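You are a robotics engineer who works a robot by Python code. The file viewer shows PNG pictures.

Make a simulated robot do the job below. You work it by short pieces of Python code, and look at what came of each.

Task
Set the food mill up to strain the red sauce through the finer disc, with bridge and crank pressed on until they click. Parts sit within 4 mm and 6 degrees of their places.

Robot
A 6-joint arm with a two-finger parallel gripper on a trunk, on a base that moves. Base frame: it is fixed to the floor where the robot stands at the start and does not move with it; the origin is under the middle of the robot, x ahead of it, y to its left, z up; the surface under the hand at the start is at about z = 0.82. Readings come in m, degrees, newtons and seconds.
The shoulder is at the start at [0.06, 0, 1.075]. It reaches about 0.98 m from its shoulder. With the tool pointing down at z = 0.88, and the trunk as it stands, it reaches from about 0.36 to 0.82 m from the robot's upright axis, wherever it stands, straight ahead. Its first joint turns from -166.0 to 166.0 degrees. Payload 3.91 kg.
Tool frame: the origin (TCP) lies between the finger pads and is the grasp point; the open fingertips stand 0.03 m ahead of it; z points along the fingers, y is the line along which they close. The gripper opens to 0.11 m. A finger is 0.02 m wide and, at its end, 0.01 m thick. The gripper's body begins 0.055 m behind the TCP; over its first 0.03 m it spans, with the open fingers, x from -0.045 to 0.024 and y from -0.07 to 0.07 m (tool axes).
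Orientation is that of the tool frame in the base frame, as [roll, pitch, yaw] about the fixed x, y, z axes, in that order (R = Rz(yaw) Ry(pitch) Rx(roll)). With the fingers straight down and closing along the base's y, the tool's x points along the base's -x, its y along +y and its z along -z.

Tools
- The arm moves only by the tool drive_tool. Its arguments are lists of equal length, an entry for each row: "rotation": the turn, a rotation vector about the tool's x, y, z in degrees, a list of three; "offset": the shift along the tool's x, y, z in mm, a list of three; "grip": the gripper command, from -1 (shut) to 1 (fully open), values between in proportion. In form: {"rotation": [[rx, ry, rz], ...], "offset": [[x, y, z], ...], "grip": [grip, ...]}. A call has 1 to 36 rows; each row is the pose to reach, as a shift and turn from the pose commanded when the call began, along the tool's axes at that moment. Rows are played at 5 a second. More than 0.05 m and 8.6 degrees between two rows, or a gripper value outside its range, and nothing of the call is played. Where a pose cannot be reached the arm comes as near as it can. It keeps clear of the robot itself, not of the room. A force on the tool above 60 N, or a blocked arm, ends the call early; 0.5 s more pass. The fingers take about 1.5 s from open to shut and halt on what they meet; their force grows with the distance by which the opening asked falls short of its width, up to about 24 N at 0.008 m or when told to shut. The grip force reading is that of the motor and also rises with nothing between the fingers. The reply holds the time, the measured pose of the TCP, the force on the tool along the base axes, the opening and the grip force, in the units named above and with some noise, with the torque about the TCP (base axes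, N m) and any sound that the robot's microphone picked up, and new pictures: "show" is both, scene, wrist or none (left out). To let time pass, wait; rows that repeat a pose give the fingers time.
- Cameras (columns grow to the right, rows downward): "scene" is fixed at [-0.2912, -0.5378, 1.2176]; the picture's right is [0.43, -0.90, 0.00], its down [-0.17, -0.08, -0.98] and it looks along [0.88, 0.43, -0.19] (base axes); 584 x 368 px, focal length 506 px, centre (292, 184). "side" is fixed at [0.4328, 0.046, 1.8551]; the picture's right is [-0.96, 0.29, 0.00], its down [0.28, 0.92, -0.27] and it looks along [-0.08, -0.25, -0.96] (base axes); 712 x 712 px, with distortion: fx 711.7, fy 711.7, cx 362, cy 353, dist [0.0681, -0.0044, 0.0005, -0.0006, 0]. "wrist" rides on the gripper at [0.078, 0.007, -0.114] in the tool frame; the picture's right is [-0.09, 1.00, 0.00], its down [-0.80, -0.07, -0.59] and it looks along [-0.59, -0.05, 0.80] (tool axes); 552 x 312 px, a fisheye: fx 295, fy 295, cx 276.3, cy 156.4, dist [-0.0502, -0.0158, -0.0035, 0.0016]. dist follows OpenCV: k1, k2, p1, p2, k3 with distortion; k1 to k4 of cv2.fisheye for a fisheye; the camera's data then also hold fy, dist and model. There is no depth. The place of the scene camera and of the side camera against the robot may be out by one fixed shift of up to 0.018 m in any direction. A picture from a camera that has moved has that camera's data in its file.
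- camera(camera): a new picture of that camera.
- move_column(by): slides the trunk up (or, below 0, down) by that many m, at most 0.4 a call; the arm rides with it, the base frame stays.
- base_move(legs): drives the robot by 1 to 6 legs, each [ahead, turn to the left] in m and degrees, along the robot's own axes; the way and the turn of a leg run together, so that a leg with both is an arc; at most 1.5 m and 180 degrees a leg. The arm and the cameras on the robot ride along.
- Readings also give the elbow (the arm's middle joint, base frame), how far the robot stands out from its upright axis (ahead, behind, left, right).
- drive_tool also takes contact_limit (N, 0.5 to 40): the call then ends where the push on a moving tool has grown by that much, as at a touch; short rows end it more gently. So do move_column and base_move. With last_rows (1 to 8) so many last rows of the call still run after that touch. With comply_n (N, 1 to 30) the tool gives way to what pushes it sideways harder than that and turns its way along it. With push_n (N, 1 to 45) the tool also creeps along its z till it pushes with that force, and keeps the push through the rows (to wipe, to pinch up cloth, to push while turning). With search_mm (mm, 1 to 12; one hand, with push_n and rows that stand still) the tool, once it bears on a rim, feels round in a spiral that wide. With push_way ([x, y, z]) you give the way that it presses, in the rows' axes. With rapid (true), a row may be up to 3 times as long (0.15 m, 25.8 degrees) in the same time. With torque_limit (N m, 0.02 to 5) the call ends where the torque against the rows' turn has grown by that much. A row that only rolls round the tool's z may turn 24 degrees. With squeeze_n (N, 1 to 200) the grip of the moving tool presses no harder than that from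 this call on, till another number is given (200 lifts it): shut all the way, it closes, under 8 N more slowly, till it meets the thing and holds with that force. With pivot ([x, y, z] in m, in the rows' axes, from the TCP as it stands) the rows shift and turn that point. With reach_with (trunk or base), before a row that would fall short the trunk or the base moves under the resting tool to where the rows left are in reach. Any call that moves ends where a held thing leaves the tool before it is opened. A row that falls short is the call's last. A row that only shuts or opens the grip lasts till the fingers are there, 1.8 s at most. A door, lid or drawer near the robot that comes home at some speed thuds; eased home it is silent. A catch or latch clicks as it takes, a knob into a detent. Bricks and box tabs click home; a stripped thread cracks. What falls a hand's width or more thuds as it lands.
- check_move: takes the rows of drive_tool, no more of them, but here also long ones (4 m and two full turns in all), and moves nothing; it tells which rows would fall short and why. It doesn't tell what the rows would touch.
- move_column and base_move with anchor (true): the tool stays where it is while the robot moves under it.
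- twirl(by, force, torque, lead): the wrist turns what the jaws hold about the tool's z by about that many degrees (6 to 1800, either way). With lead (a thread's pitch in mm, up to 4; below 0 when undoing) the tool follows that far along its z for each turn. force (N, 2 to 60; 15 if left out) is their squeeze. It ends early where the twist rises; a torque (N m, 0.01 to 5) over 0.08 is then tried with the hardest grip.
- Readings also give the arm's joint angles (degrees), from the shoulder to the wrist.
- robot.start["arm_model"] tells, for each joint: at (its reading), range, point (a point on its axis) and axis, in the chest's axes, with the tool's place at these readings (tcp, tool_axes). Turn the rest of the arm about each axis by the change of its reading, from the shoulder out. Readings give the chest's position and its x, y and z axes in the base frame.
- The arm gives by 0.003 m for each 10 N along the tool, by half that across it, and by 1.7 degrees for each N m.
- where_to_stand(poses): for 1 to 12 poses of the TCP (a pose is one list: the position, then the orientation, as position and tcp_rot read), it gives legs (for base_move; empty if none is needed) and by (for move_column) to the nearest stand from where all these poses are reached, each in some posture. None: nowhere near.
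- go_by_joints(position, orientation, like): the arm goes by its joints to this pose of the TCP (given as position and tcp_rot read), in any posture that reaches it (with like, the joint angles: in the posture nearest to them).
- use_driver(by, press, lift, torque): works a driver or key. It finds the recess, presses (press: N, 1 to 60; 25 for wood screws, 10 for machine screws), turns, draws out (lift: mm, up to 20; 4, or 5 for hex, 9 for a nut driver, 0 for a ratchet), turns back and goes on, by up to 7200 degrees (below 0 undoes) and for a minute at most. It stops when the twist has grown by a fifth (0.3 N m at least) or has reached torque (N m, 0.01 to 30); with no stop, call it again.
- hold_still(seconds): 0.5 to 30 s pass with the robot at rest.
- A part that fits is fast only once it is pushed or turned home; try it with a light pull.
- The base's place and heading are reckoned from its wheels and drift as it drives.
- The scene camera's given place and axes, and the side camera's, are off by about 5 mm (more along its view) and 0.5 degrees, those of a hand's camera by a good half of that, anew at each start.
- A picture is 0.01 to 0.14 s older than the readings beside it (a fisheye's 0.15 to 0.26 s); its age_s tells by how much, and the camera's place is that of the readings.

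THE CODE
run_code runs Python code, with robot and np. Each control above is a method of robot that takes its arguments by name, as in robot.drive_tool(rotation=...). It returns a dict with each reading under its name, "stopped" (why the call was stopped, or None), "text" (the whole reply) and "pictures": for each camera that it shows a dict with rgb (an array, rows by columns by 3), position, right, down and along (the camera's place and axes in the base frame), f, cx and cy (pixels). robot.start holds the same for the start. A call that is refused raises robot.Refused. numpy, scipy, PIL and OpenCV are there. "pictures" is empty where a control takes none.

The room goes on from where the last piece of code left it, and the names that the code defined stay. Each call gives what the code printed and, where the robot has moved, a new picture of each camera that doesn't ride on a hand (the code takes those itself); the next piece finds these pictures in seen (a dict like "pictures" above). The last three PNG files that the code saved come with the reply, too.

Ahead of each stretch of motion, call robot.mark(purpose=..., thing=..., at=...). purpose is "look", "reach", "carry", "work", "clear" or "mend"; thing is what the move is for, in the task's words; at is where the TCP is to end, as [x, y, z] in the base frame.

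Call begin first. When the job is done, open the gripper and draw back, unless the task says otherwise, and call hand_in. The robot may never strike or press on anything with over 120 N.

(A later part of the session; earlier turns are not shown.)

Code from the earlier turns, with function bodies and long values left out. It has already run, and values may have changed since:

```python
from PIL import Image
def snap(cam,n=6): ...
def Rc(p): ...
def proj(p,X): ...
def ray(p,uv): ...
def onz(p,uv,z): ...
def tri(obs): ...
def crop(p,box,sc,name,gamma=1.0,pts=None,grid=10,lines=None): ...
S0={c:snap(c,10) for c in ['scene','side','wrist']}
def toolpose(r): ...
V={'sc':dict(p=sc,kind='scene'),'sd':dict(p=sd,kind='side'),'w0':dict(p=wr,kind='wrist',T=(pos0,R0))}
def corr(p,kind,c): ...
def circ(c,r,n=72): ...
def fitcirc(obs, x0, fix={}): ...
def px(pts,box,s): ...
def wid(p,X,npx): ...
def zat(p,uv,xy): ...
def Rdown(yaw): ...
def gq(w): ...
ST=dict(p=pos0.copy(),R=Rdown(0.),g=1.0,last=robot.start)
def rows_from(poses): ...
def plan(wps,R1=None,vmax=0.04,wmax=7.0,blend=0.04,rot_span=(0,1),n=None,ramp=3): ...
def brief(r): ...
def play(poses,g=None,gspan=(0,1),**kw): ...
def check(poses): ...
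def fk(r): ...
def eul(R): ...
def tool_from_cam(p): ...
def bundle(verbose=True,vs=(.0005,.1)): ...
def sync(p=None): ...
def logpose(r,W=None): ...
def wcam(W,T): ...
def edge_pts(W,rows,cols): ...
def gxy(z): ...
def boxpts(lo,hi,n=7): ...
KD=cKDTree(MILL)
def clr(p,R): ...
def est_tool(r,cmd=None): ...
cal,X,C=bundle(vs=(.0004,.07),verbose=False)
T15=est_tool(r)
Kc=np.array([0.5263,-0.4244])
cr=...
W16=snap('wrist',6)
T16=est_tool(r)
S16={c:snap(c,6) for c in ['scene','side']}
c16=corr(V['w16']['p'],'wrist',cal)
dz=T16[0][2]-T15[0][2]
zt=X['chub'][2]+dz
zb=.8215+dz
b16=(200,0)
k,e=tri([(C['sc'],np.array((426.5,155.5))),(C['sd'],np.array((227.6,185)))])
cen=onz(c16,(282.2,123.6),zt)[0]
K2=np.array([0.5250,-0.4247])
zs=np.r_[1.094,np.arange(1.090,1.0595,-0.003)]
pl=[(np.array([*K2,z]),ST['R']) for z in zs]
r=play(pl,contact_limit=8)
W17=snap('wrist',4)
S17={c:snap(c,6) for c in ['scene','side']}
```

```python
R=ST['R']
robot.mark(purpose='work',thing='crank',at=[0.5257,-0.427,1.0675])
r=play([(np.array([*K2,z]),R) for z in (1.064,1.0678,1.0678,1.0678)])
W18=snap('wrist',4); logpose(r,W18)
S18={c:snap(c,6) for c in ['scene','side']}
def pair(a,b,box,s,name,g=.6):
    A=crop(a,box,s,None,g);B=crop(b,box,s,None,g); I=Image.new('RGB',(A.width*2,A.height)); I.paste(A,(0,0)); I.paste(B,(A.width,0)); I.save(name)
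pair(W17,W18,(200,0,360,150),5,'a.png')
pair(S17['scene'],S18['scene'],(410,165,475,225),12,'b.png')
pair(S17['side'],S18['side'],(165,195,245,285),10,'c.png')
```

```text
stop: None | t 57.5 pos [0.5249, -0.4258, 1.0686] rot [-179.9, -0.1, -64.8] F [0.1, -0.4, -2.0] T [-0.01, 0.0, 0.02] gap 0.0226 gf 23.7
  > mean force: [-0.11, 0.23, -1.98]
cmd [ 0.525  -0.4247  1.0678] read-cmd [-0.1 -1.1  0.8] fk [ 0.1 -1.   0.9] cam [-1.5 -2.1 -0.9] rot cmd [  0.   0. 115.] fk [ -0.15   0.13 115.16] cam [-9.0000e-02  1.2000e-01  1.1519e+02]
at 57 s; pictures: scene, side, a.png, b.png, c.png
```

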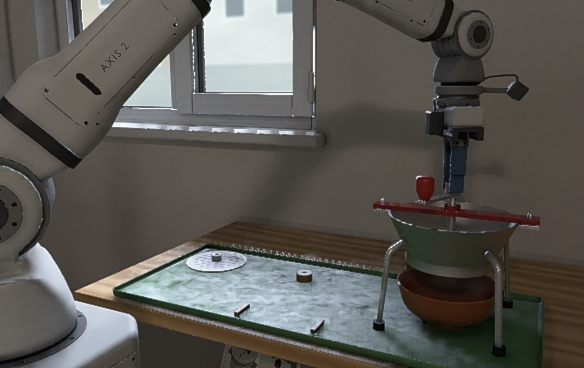

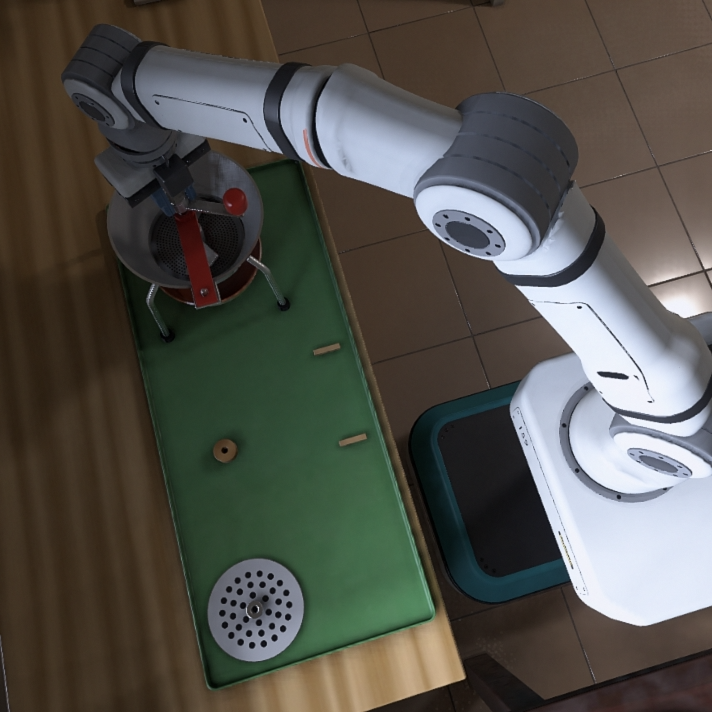

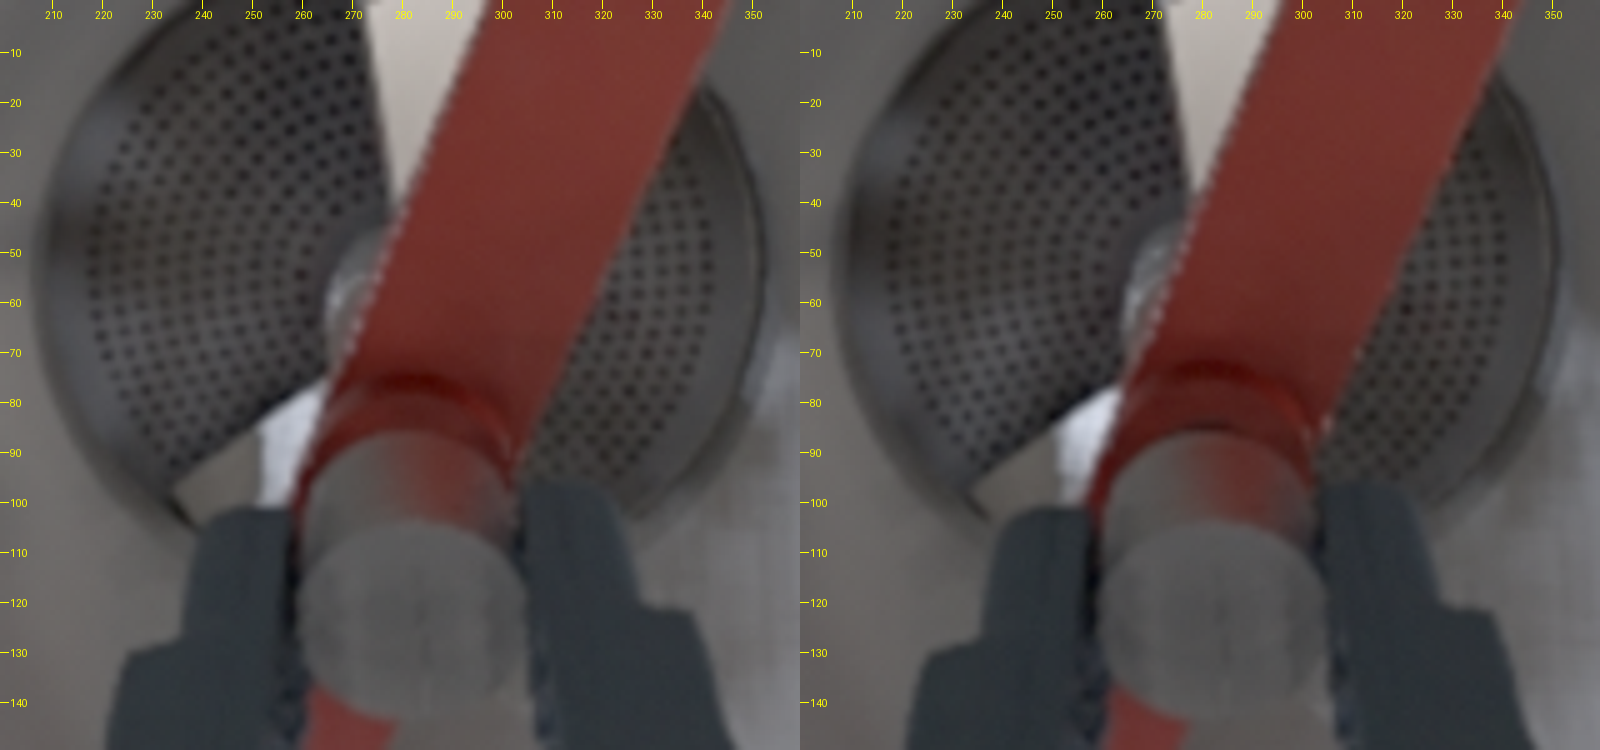

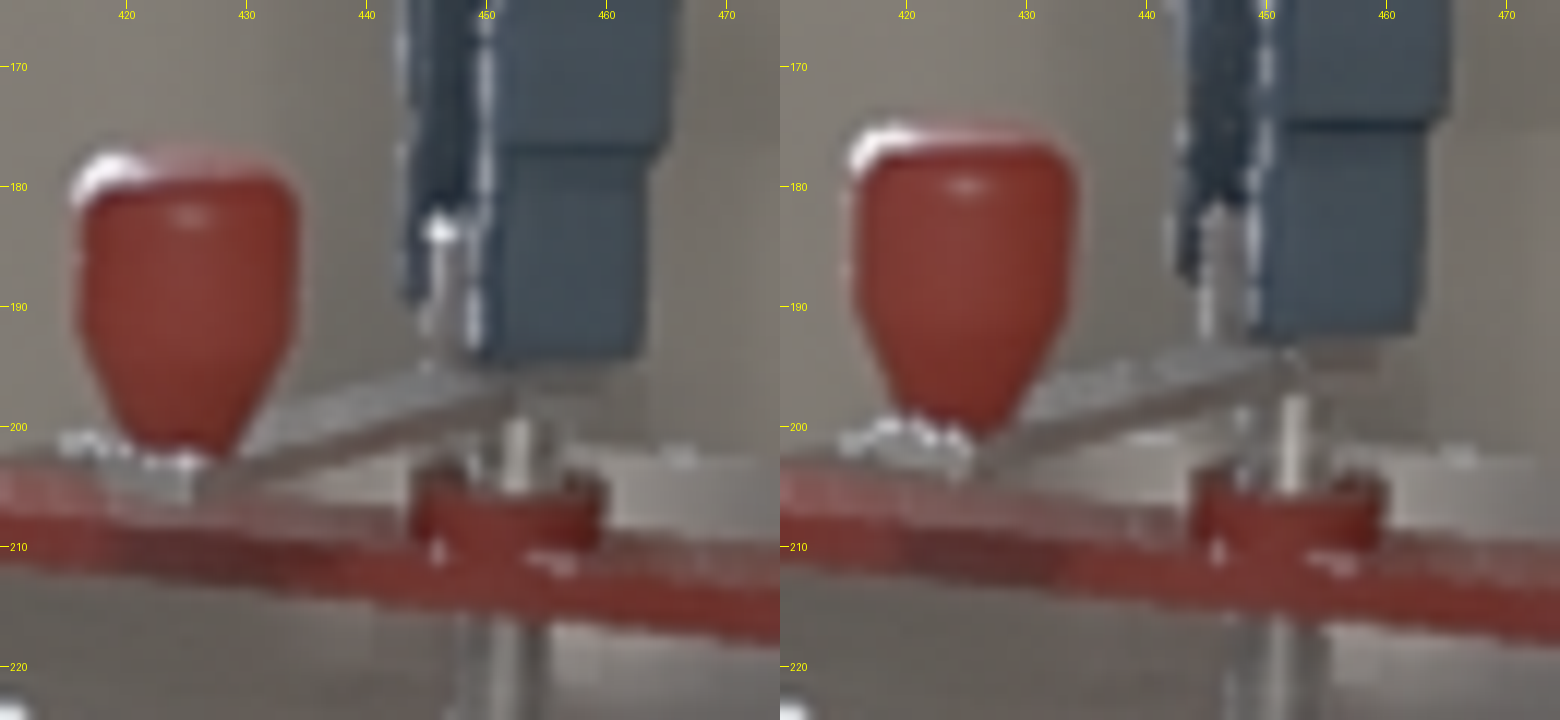

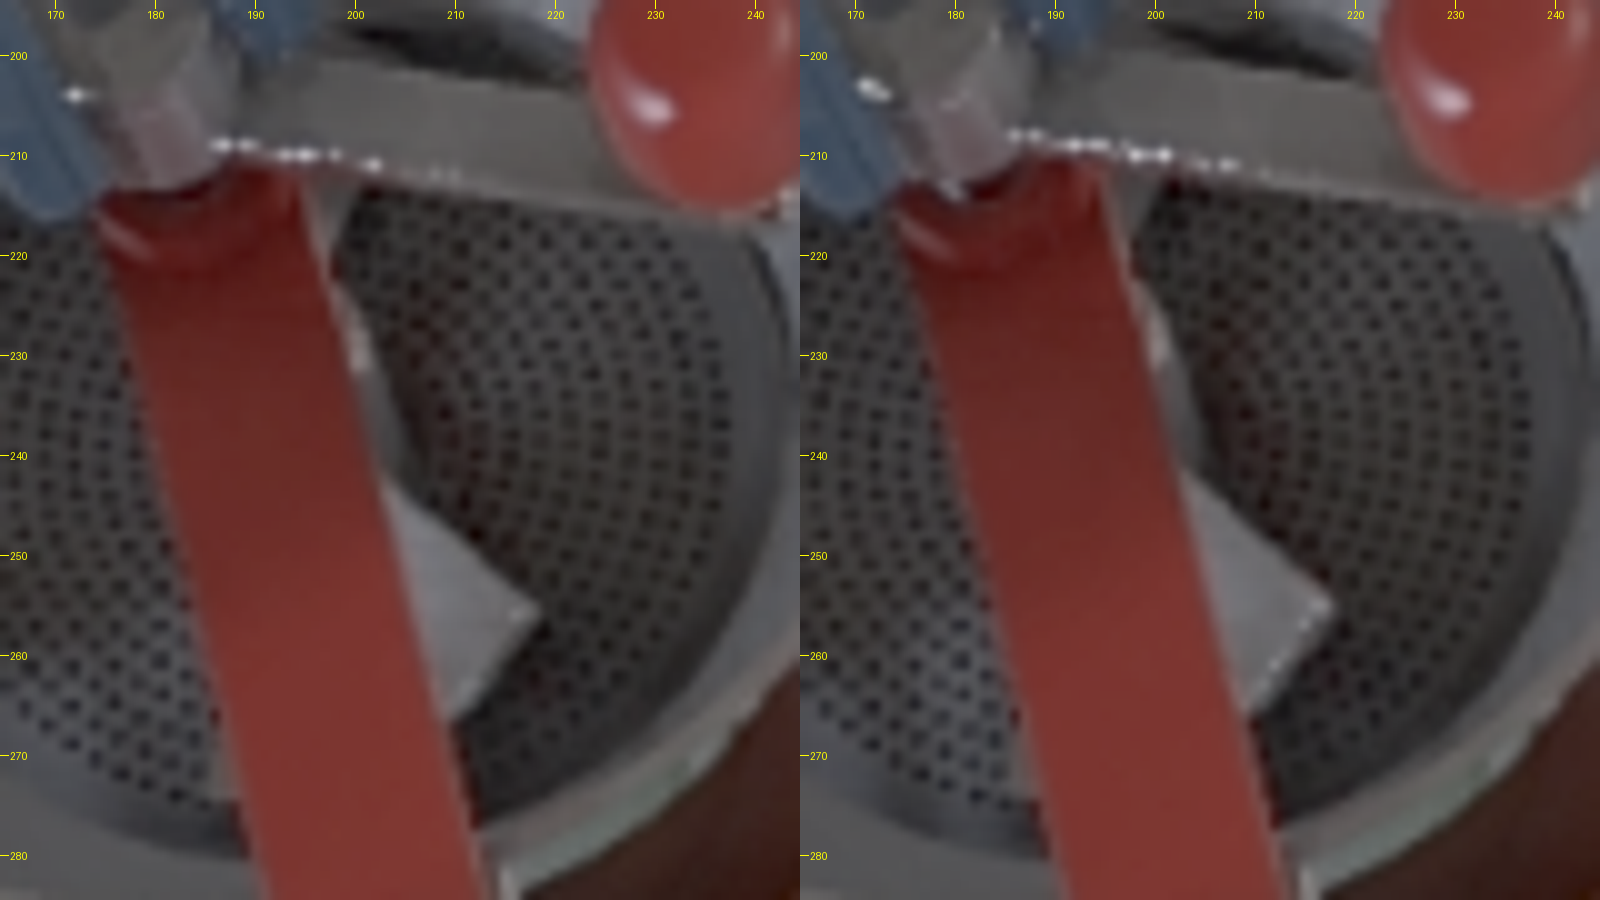

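```python
robot.mark(purpose='work',thing='crank',at=[0.5257,-0.427,1.0645])
r=play([(np.array([*K2,1.063]),R)])
robot.mark(purpose='clear',thing='crank',at=[0.48,-0.2,1.19])
r=play([(np.array([*K2,1.063]),R)],g=gq(0.05))
pl=plan([[*K2,1.17],[0.48,-0.2,1.19]],blend=[0.06],vmax=0.04)
print(np.array([p for p,R_ in pl]).round(3))
r=play(pl,g=1.0,gspan=(0.3,1))
S19={c:snap(c,6) for c in ['scene','side']}
crop(S19['scene'],(360,160,550,368),6,'a.png',0.7)
crop(S19['side'],(100,115,300,350),6,'b.png',0.7)
pair(S0['scene'],S19['scene'],(100,150,560,368),1.8,'c.png',0.9)
```

```text
stop: None | t 58.0 pos [0.5249, -0.4263, 1.0657] rot [-179.9, -0.2, -64.8] F [-0.6, 0.1, 3.1] T [-0.03, 0.02, 0.0] gap 0.0226 gf 24.1
stop: None | t 58.8 pos [0.5245, -0.426, 1.0641] rot [-179.9, -0.1, -64.8] F [0.2, 0.4, 0.6] T [-0.02, 0.02, 0.0] gap 0.0499 gf 0.0
  > mean force: [-0.05, 0.07, 0.95]
[[ 0.525 -0.425  1.072]
 [ 0.525 -0.425  1.093]
 [ 0.525 -0.423  1.127]
 [ 0.521 -0.407  1.16 ]
 [ 0.515 -0.373  1.174]
 [ 0.507 -0.336  1.178]
 [ 0.5   -0.299  1.181]
 [ 0.493 -0.263  1.184]
 [ 0.486 -0.229  1.187]
 [ 0.482 -0.209  1.189]
 [ 0.48  -0.2    1.19 ]]
stop: None | t 61.4 pos [0.4806, -0.2017, 1.1911] rot [-179.8, -0.2, -64.8] F [-0.1, -1.3, 0.2] T [0.03, 0.01, 0.01] gap 0.1098 gf 0.1
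at 61 s; pictures: scene, side, a.png, b.png, c.png
```

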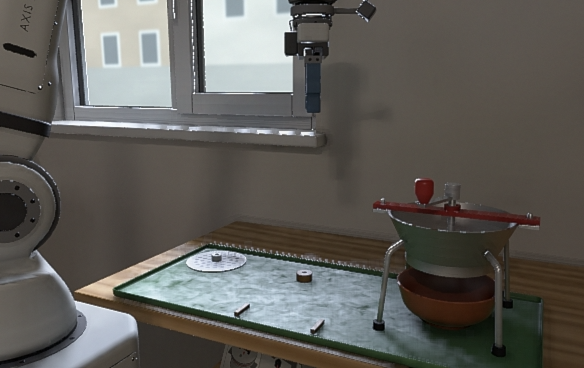

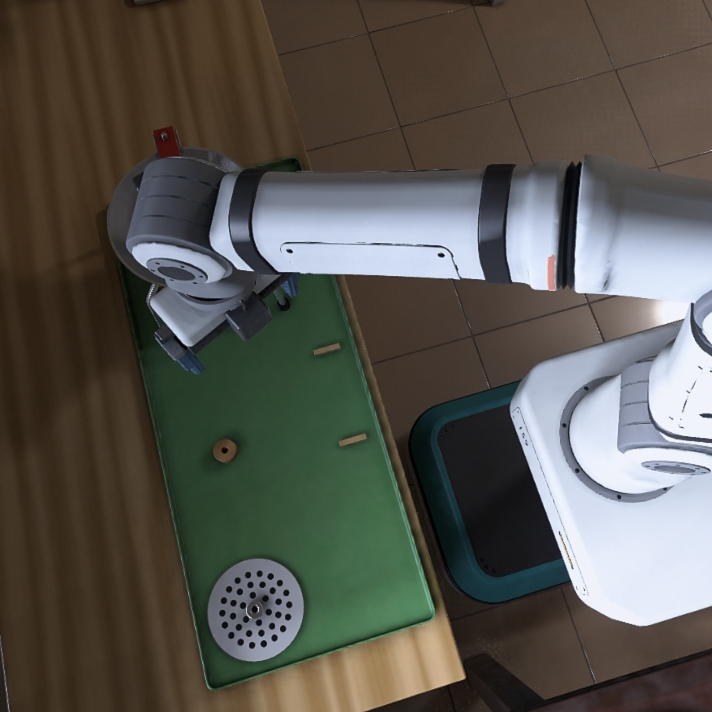

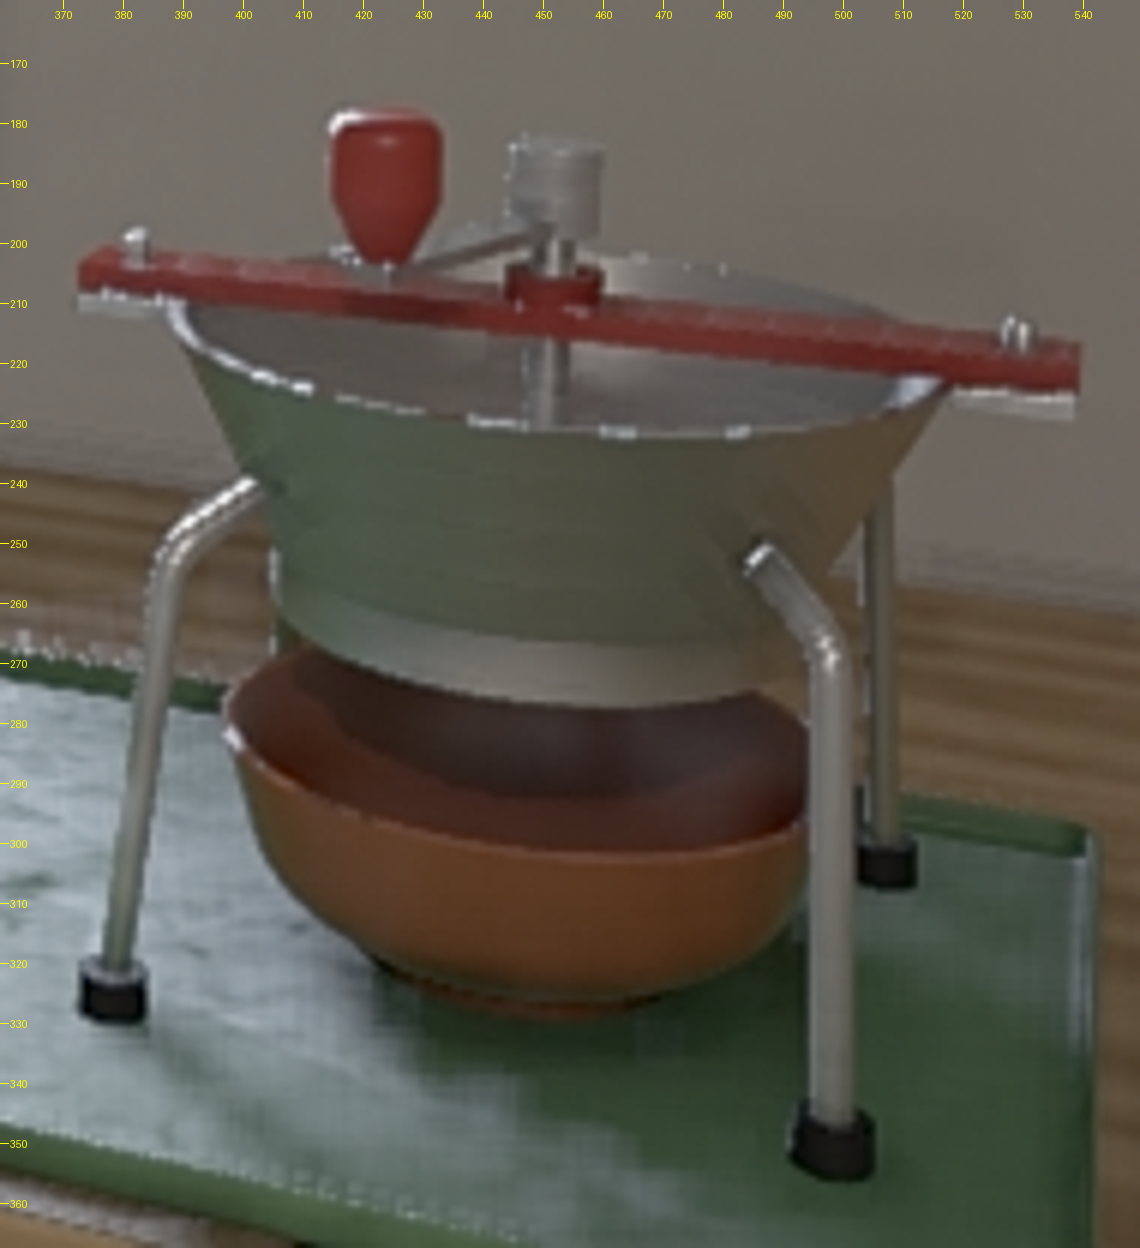

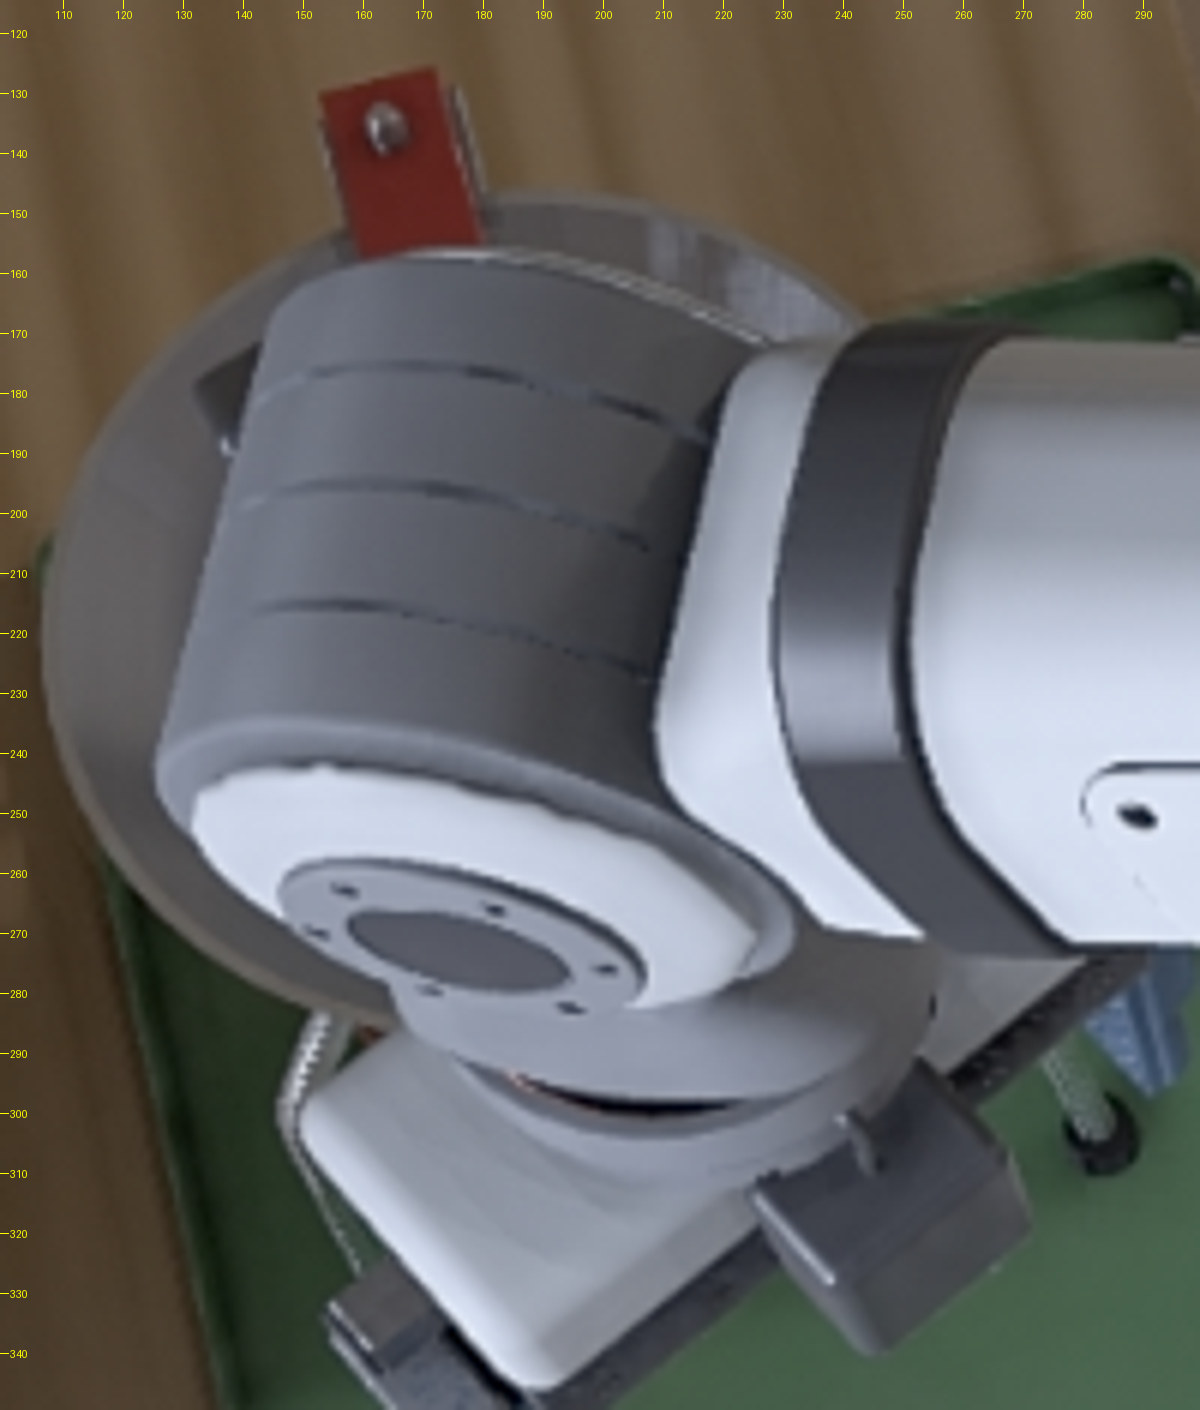

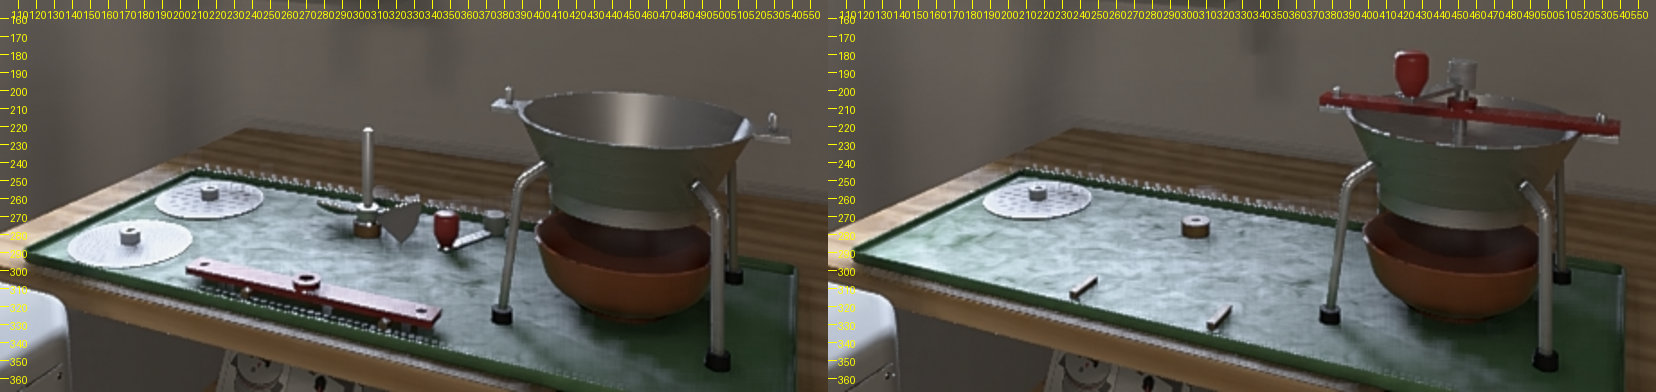

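```python
ax=[.5258,-.4268]
h=zat(C['sc'],(452.3,183.3),ax); k=zat(C['sc'],(424,178.6),[.4575,-.394])
print('crank hub top',h,'knob top',k,'knob over hub',k[2]-h[2],'on the tray',X['knob'][2]-X['chub'][2])
print('bridge underside',zat(C['sc'],(378,208.4),[.5135,-.305]),zat(C['sc'],(533,224.6),[.512,-.545]))
```

```text
crank hub top [ 0.5257 -0.4259  1.0482] knob top [ 0.4576 -0.3944  1.0648] knob over hub 0.016599999999999948 on the tray 0.01891900336308061
bridge underside [ 0.5148 -0.3097  0.9972] [ 0.512  -0.5459  0.9985]
at 61 s; pictures: none, as the robot has not moved
```

Request:
hand_in()

```text
Handed in.
```

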